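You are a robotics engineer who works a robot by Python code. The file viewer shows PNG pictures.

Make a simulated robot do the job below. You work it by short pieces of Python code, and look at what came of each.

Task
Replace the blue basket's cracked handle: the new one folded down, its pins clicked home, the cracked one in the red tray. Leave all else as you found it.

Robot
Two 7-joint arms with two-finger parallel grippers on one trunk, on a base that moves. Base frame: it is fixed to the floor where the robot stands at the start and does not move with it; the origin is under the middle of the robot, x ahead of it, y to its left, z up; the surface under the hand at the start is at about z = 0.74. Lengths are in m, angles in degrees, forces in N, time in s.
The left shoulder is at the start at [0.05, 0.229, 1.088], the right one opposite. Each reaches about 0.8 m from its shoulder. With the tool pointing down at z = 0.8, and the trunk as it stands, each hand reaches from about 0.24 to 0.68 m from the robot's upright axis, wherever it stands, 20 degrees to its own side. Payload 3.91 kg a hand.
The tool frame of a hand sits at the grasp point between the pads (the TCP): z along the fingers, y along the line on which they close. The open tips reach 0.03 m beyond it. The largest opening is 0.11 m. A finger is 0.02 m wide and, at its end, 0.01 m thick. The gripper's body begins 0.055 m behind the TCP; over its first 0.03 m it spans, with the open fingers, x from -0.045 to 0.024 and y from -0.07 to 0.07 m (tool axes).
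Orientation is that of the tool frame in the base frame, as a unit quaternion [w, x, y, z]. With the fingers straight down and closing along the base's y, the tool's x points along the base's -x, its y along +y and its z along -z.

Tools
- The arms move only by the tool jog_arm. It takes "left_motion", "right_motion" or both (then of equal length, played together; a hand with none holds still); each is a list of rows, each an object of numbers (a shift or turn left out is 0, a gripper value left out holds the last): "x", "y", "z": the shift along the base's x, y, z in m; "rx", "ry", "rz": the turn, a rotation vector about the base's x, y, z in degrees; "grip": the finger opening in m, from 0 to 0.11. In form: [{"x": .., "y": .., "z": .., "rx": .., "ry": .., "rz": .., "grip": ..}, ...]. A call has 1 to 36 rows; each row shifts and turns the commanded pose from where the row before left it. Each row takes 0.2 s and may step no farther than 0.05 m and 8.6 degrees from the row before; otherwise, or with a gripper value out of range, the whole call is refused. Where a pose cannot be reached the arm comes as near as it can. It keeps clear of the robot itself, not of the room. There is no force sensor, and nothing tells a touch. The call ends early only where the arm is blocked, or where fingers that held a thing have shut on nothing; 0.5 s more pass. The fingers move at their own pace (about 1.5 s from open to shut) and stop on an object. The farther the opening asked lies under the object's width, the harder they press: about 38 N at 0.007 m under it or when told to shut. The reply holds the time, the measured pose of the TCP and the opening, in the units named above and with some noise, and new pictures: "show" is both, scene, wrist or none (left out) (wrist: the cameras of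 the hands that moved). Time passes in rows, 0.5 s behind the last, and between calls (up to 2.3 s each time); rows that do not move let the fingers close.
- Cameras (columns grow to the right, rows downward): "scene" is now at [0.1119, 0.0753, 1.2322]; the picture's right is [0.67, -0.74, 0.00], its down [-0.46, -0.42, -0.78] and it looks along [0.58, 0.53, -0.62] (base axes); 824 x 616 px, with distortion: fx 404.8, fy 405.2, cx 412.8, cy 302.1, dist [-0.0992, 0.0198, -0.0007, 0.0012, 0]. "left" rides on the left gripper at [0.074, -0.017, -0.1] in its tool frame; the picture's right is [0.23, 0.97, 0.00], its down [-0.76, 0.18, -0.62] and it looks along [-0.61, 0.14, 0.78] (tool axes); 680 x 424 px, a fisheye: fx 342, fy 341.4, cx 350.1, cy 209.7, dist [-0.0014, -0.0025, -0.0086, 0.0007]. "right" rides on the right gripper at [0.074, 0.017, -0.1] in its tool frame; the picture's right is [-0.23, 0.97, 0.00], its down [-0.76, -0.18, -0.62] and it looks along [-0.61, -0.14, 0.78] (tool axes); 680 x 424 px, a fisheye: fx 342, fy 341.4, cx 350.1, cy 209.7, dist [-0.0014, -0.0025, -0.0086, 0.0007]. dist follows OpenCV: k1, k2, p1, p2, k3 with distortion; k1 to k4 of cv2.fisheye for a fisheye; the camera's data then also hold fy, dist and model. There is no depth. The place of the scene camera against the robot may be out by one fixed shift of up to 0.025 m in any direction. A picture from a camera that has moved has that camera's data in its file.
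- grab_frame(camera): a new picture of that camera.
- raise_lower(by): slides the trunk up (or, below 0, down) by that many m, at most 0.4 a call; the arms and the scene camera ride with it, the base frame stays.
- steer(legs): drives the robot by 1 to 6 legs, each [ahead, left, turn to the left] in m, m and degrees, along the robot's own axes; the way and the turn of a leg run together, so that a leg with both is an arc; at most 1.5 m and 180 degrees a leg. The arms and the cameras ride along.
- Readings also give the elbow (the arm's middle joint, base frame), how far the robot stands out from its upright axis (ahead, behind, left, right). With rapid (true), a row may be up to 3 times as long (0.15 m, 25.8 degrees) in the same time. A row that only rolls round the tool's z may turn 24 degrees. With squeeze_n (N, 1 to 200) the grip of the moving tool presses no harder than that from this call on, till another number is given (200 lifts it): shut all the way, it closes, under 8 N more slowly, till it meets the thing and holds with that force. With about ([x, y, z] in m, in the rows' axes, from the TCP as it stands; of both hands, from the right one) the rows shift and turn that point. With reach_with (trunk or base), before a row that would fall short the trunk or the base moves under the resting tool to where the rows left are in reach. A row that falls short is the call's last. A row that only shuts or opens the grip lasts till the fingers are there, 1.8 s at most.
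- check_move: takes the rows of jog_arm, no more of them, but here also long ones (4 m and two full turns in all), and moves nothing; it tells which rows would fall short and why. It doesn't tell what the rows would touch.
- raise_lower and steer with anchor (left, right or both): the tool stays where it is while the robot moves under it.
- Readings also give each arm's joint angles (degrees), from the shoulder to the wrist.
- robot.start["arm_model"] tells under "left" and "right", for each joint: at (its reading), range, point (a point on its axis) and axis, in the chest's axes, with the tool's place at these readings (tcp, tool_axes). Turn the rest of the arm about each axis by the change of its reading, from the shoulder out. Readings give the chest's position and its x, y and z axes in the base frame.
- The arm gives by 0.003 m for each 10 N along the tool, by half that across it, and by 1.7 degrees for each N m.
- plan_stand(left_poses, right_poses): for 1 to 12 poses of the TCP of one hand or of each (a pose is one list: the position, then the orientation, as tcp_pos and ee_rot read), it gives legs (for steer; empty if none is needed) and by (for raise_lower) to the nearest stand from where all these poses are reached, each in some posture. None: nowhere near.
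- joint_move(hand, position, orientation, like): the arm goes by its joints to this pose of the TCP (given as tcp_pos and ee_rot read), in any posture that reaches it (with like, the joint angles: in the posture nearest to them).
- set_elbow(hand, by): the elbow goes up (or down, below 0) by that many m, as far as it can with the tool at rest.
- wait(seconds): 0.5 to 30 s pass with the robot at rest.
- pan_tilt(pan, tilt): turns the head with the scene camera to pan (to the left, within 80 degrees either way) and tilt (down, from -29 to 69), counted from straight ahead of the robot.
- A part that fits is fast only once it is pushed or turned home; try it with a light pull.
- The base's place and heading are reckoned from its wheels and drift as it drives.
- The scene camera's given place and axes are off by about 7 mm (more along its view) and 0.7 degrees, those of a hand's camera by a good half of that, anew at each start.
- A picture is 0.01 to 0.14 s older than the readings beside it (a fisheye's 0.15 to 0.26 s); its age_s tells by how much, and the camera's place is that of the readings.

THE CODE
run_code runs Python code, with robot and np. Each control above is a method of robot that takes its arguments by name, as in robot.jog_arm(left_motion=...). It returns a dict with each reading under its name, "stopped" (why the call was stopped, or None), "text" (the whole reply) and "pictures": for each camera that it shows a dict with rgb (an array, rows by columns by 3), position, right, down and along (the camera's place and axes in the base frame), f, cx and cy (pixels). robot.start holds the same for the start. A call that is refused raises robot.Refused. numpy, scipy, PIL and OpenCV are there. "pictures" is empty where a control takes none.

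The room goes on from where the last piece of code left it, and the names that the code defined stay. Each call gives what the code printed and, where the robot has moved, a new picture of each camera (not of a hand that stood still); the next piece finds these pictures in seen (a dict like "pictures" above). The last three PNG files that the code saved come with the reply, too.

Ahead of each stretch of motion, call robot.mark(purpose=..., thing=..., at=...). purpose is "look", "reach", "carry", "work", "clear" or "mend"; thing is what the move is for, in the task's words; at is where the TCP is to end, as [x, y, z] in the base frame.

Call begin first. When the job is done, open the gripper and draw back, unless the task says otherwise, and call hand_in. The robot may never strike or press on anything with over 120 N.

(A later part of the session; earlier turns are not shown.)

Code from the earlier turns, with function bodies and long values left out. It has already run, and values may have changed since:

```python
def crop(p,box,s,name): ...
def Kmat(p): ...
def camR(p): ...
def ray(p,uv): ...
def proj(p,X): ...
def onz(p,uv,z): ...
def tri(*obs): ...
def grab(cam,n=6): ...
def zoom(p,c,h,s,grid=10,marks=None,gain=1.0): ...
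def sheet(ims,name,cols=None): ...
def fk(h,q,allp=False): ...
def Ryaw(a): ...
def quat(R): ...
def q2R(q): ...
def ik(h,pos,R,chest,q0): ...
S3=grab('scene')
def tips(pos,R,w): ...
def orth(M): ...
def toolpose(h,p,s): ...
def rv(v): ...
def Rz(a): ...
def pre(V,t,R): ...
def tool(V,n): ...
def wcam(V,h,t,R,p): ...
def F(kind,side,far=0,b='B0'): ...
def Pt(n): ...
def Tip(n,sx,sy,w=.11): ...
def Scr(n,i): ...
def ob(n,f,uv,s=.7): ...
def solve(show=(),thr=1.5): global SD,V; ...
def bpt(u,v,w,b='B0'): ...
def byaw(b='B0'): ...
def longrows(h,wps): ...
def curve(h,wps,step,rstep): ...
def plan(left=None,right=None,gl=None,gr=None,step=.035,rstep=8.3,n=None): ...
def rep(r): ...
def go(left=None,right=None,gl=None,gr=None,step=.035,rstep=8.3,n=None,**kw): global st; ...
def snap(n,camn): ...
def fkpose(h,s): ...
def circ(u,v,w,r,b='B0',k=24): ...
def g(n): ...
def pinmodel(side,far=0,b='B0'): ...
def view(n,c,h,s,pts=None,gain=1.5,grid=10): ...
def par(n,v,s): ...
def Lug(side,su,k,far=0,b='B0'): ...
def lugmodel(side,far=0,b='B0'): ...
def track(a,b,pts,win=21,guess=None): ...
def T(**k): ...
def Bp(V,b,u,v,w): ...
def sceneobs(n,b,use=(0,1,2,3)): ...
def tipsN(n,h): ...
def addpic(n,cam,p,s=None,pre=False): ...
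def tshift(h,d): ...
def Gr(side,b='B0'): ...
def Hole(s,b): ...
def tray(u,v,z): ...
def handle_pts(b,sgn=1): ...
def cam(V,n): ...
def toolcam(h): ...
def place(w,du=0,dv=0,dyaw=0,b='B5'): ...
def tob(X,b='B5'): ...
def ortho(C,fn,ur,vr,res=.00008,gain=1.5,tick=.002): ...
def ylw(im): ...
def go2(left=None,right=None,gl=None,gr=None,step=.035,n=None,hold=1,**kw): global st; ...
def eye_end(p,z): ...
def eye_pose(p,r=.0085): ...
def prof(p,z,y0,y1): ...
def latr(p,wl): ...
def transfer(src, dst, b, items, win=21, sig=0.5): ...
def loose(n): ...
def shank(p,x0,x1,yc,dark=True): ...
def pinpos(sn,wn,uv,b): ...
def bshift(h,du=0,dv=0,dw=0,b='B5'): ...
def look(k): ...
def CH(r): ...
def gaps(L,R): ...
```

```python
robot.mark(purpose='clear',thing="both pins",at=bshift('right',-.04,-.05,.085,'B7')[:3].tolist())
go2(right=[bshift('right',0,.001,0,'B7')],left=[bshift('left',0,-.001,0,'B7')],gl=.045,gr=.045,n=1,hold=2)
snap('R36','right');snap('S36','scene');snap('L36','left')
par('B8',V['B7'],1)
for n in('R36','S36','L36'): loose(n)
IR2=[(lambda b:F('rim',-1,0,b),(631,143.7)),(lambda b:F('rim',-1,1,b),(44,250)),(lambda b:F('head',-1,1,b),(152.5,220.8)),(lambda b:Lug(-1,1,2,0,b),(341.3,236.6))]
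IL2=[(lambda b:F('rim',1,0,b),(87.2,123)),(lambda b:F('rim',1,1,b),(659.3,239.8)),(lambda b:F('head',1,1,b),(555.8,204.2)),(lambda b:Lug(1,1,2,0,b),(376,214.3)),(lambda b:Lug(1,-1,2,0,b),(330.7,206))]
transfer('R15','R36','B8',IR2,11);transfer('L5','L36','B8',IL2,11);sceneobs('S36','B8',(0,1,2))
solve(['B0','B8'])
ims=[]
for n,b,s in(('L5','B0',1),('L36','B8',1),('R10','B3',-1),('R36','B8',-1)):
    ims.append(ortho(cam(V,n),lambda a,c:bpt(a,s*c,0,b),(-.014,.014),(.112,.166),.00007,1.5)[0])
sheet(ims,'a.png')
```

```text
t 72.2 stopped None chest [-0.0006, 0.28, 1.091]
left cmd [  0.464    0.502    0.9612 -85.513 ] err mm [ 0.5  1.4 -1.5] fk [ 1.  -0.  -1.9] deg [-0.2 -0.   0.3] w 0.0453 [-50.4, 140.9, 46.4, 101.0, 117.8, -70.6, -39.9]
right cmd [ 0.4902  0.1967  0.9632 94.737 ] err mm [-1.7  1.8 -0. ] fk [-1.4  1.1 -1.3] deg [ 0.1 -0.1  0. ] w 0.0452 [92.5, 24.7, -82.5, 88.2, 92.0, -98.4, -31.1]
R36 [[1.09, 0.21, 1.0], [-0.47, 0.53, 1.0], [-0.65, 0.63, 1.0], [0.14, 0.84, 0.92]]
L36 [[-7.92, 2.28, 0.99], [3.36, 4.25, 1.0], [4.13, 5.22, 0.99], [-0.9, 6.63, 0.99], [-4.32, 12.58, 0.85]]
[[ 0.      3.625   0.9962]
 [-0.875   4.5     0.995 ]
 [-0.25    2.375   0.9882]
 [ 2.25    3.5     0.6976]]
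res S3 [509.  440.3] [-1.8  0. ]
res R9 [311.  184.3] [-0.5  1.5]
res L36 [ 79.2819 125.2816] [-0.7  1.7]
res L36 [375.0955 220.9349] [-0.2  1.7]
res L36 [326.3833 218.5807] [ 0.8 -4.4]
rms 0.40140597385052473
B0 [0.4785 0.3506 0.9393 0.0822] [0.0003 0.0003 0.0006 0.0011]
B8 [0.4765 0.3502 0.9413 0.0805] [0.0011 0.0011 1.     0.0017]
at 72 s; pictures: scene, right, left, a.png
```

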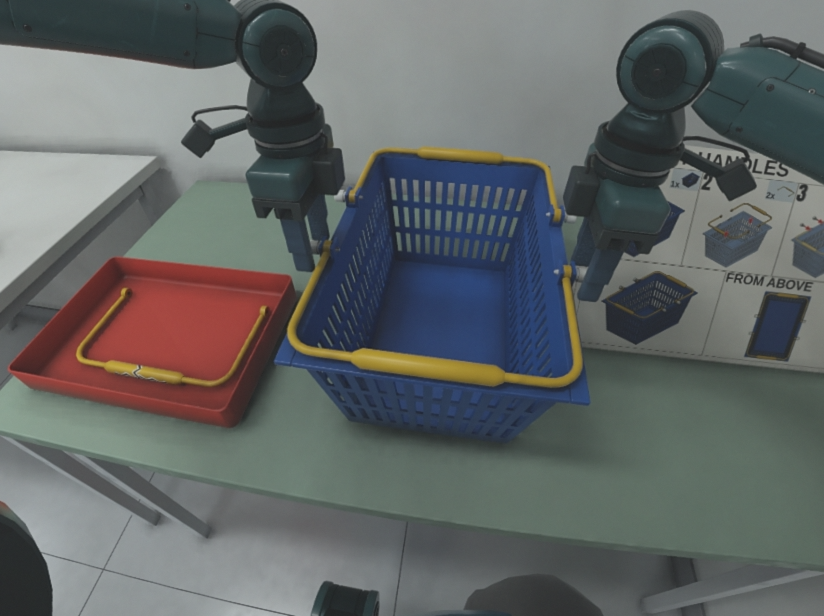

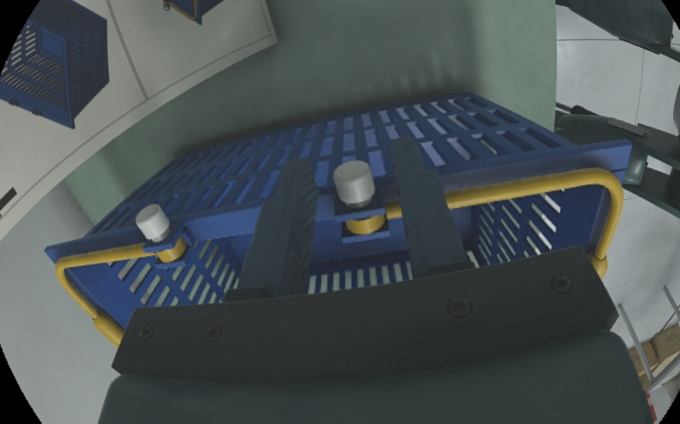

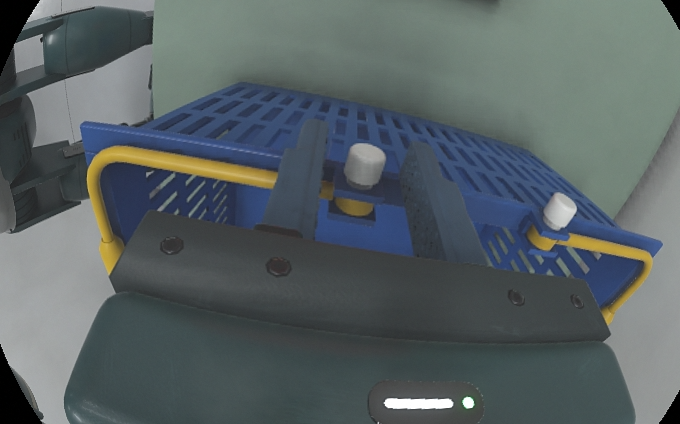

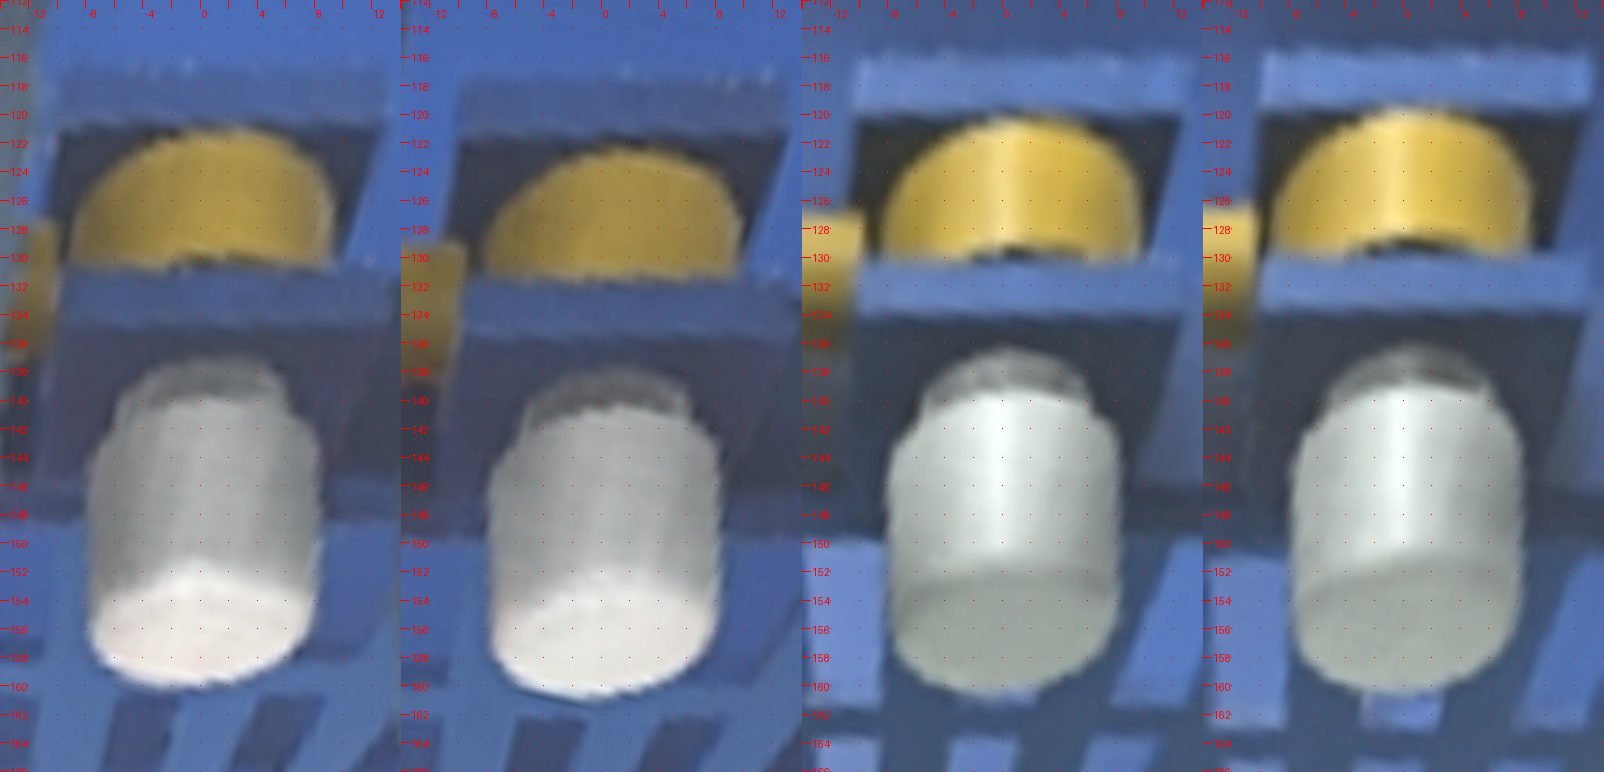

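```python
go2(right=[bshift('right',-.002,-.012,.03,'B7'),bshift('right',-.04,-.05,.085,'B7')],left=[bshift('left',-.002,.012,.03,'B7'),bshift('left',-.04,.05,.085,'B7')],gl=.08,gr=.08,step=.025,hold=0)
snap('S37','scene')
print(track(S3,S37,[(273,358),(590,398),(339,192),(570,213),(313,243),(230,424),(115,258),(612,148),(155,158)],win=15))
crop(S37,(0,120,680,460),2.5,'a.png')
sheet([zoom(S3,(320,244),22,14,gain=1.3),zoom(S3,(572,269),22,14,gain=1.3),zoom(S37,(320,246),22,14,gain=1.3),zoom(S37,(572,271),22,14,gain=1.3)],'b.png',2)
```

```text
t 73.8 stopped None chest [0.0004, 0.2809, 1.0924]
left cmd [  0.42     0.5485   1.0462 -85.513 ] err mm [-0.2 -0.3 -1.8] fk [ 0.2 -0.2 -0.7] deg [-0.2 -0.1  0.3] w 0.0803 [-35.9, 130.4, 46.6, 106.2, 121.3, -83.9, -43.4]
right cmd [ 0.4545  0.1436  1.0482 94.737 ] err mm [-2.4  1.2 -0.6] fk [-2.   0.8 -0.5] deg [ 0.2 -0.2  0.2] w 0.0802 [105.9, 34.8, -84.7, 96.2, 104.8, -102.4, -31.3]
[[ 0.375   4.      0.9932]
 [-1.25    4.875   0.9936]
 [ 0.125   3.25    0.982 ]
 [-0.25    4.      0.9826]
 [ 0.25    3.75    0.9446]
 [ 0.375   1.25    0.9772]
 [ 1.125   1.625   0.997 ]
 [-1.      2.75    0.9922]
 [-5.25    5.625   0.7777]]
at 74 s; pictures: scene, right, left, a.png, b.png
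```

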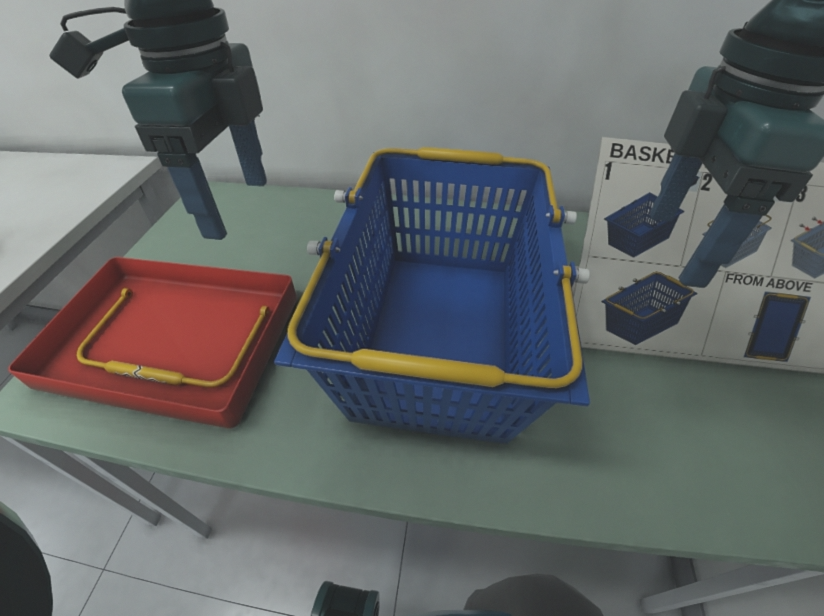

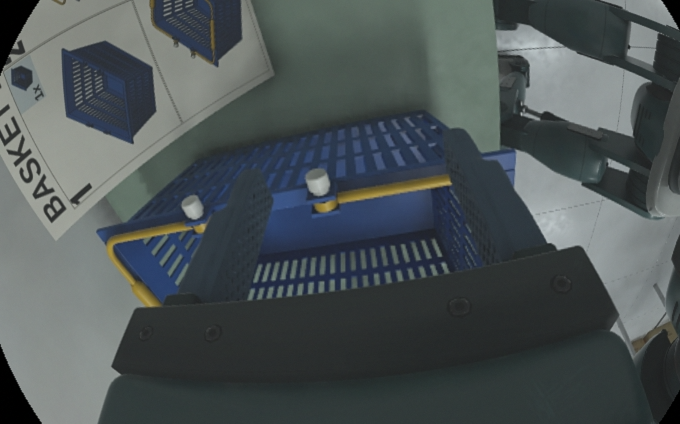

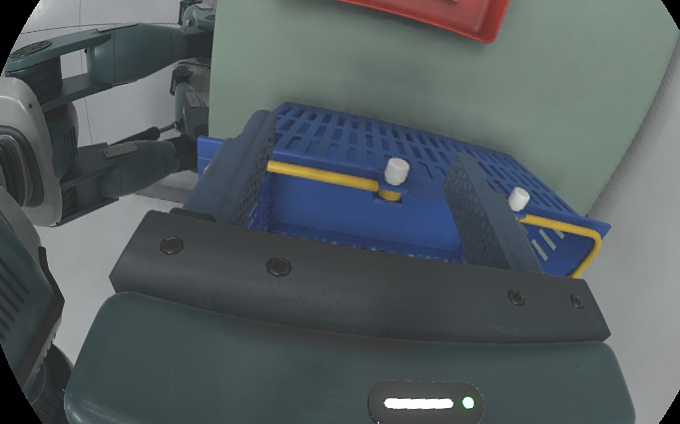

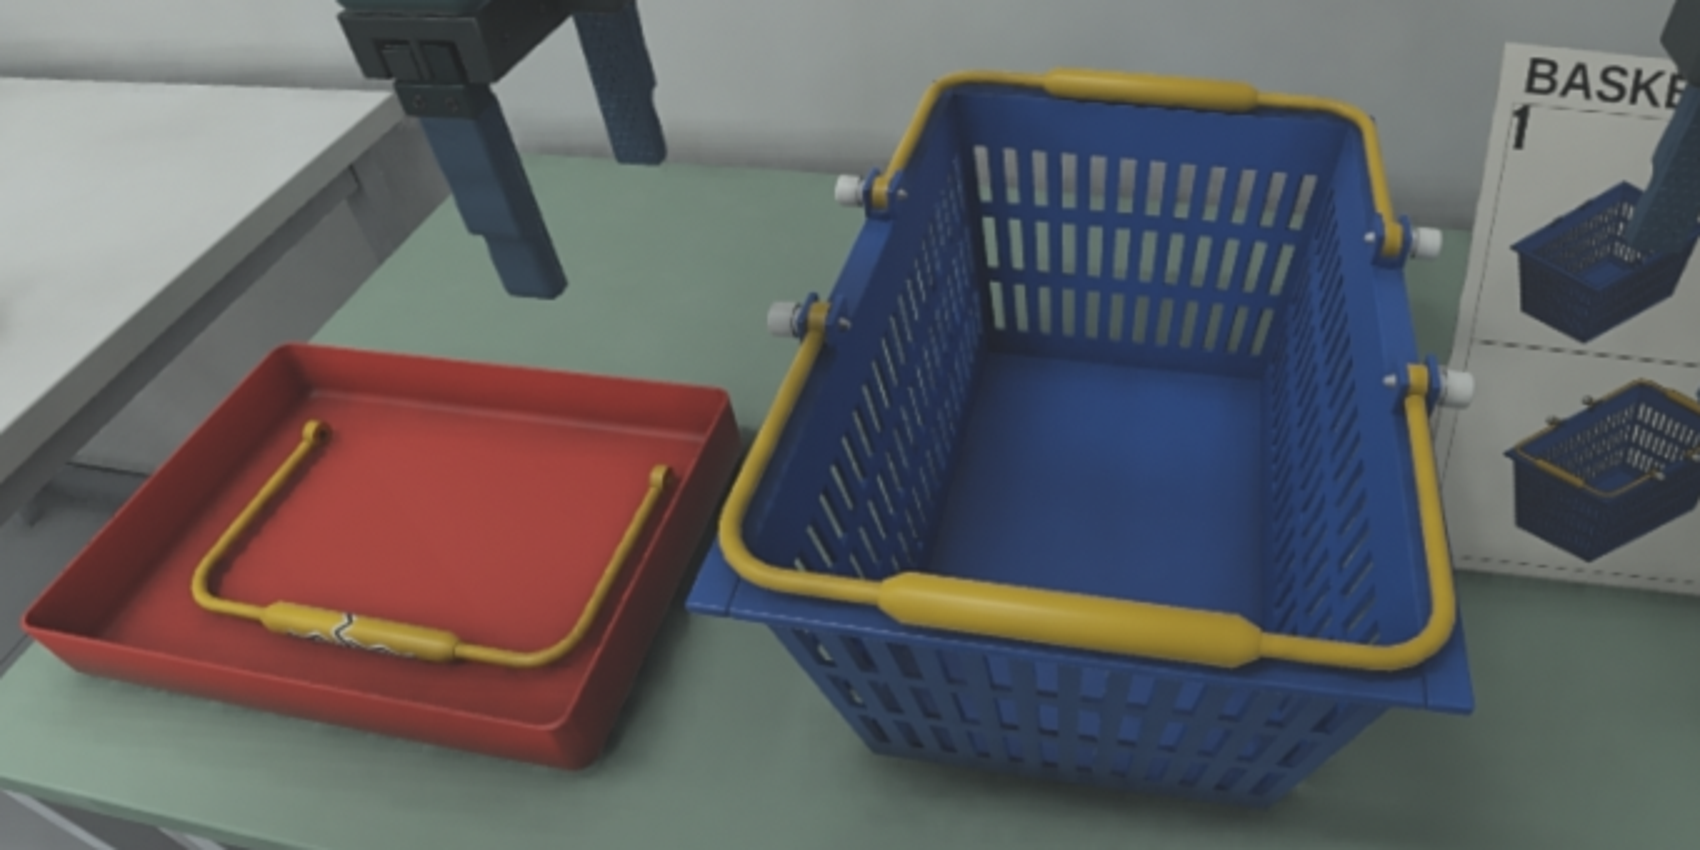

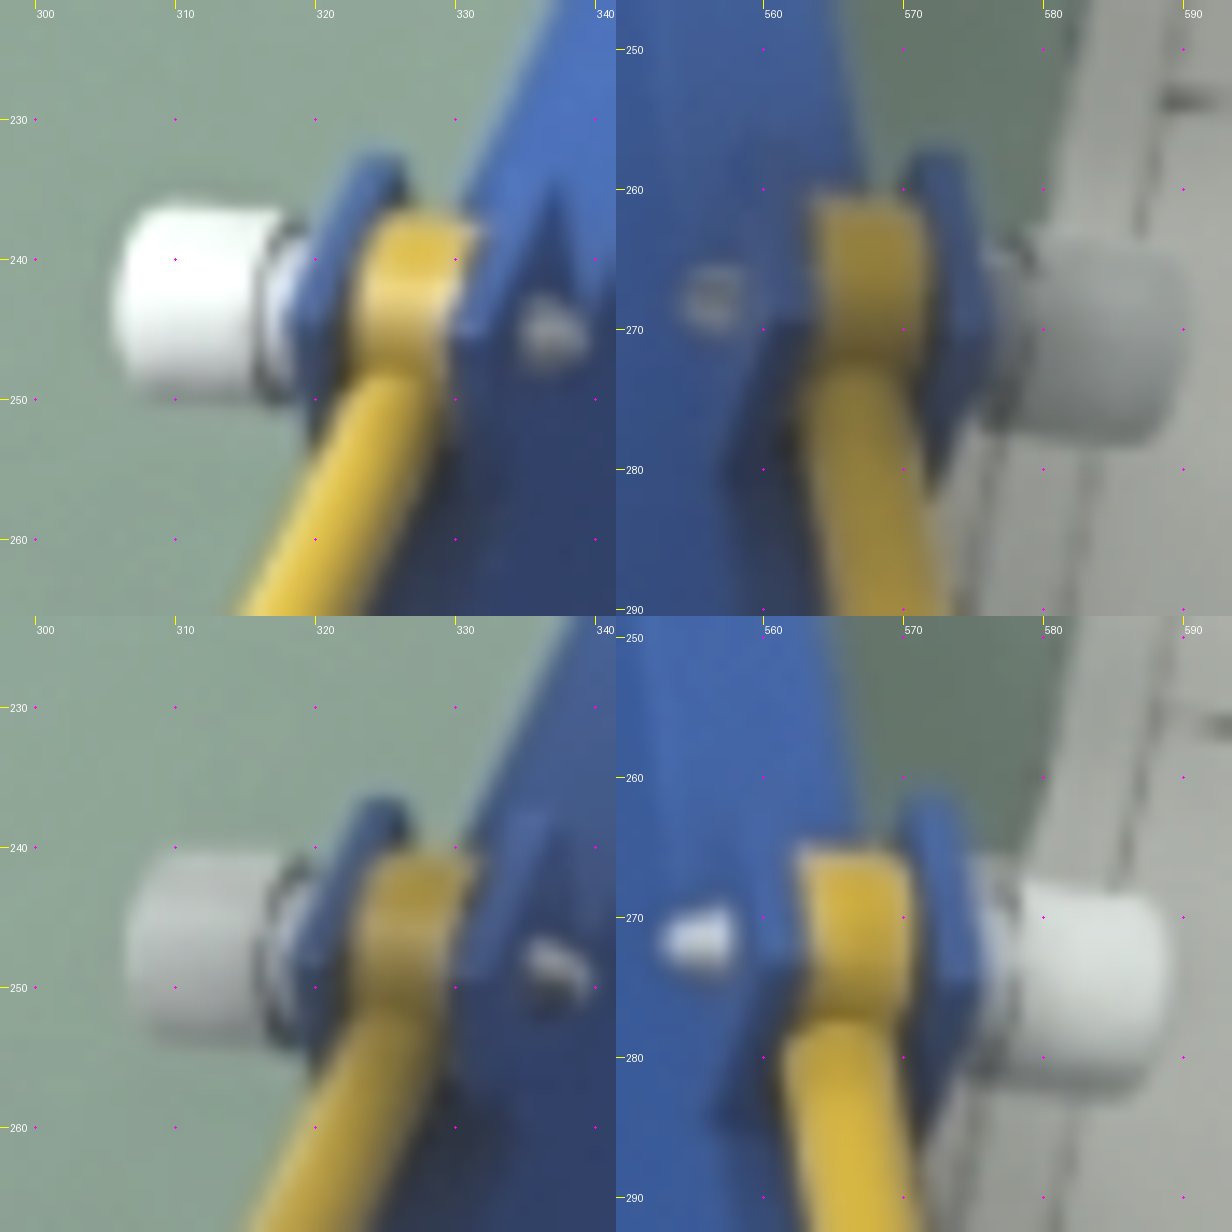

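Request:
hand_in()

```text
Handed in.
```

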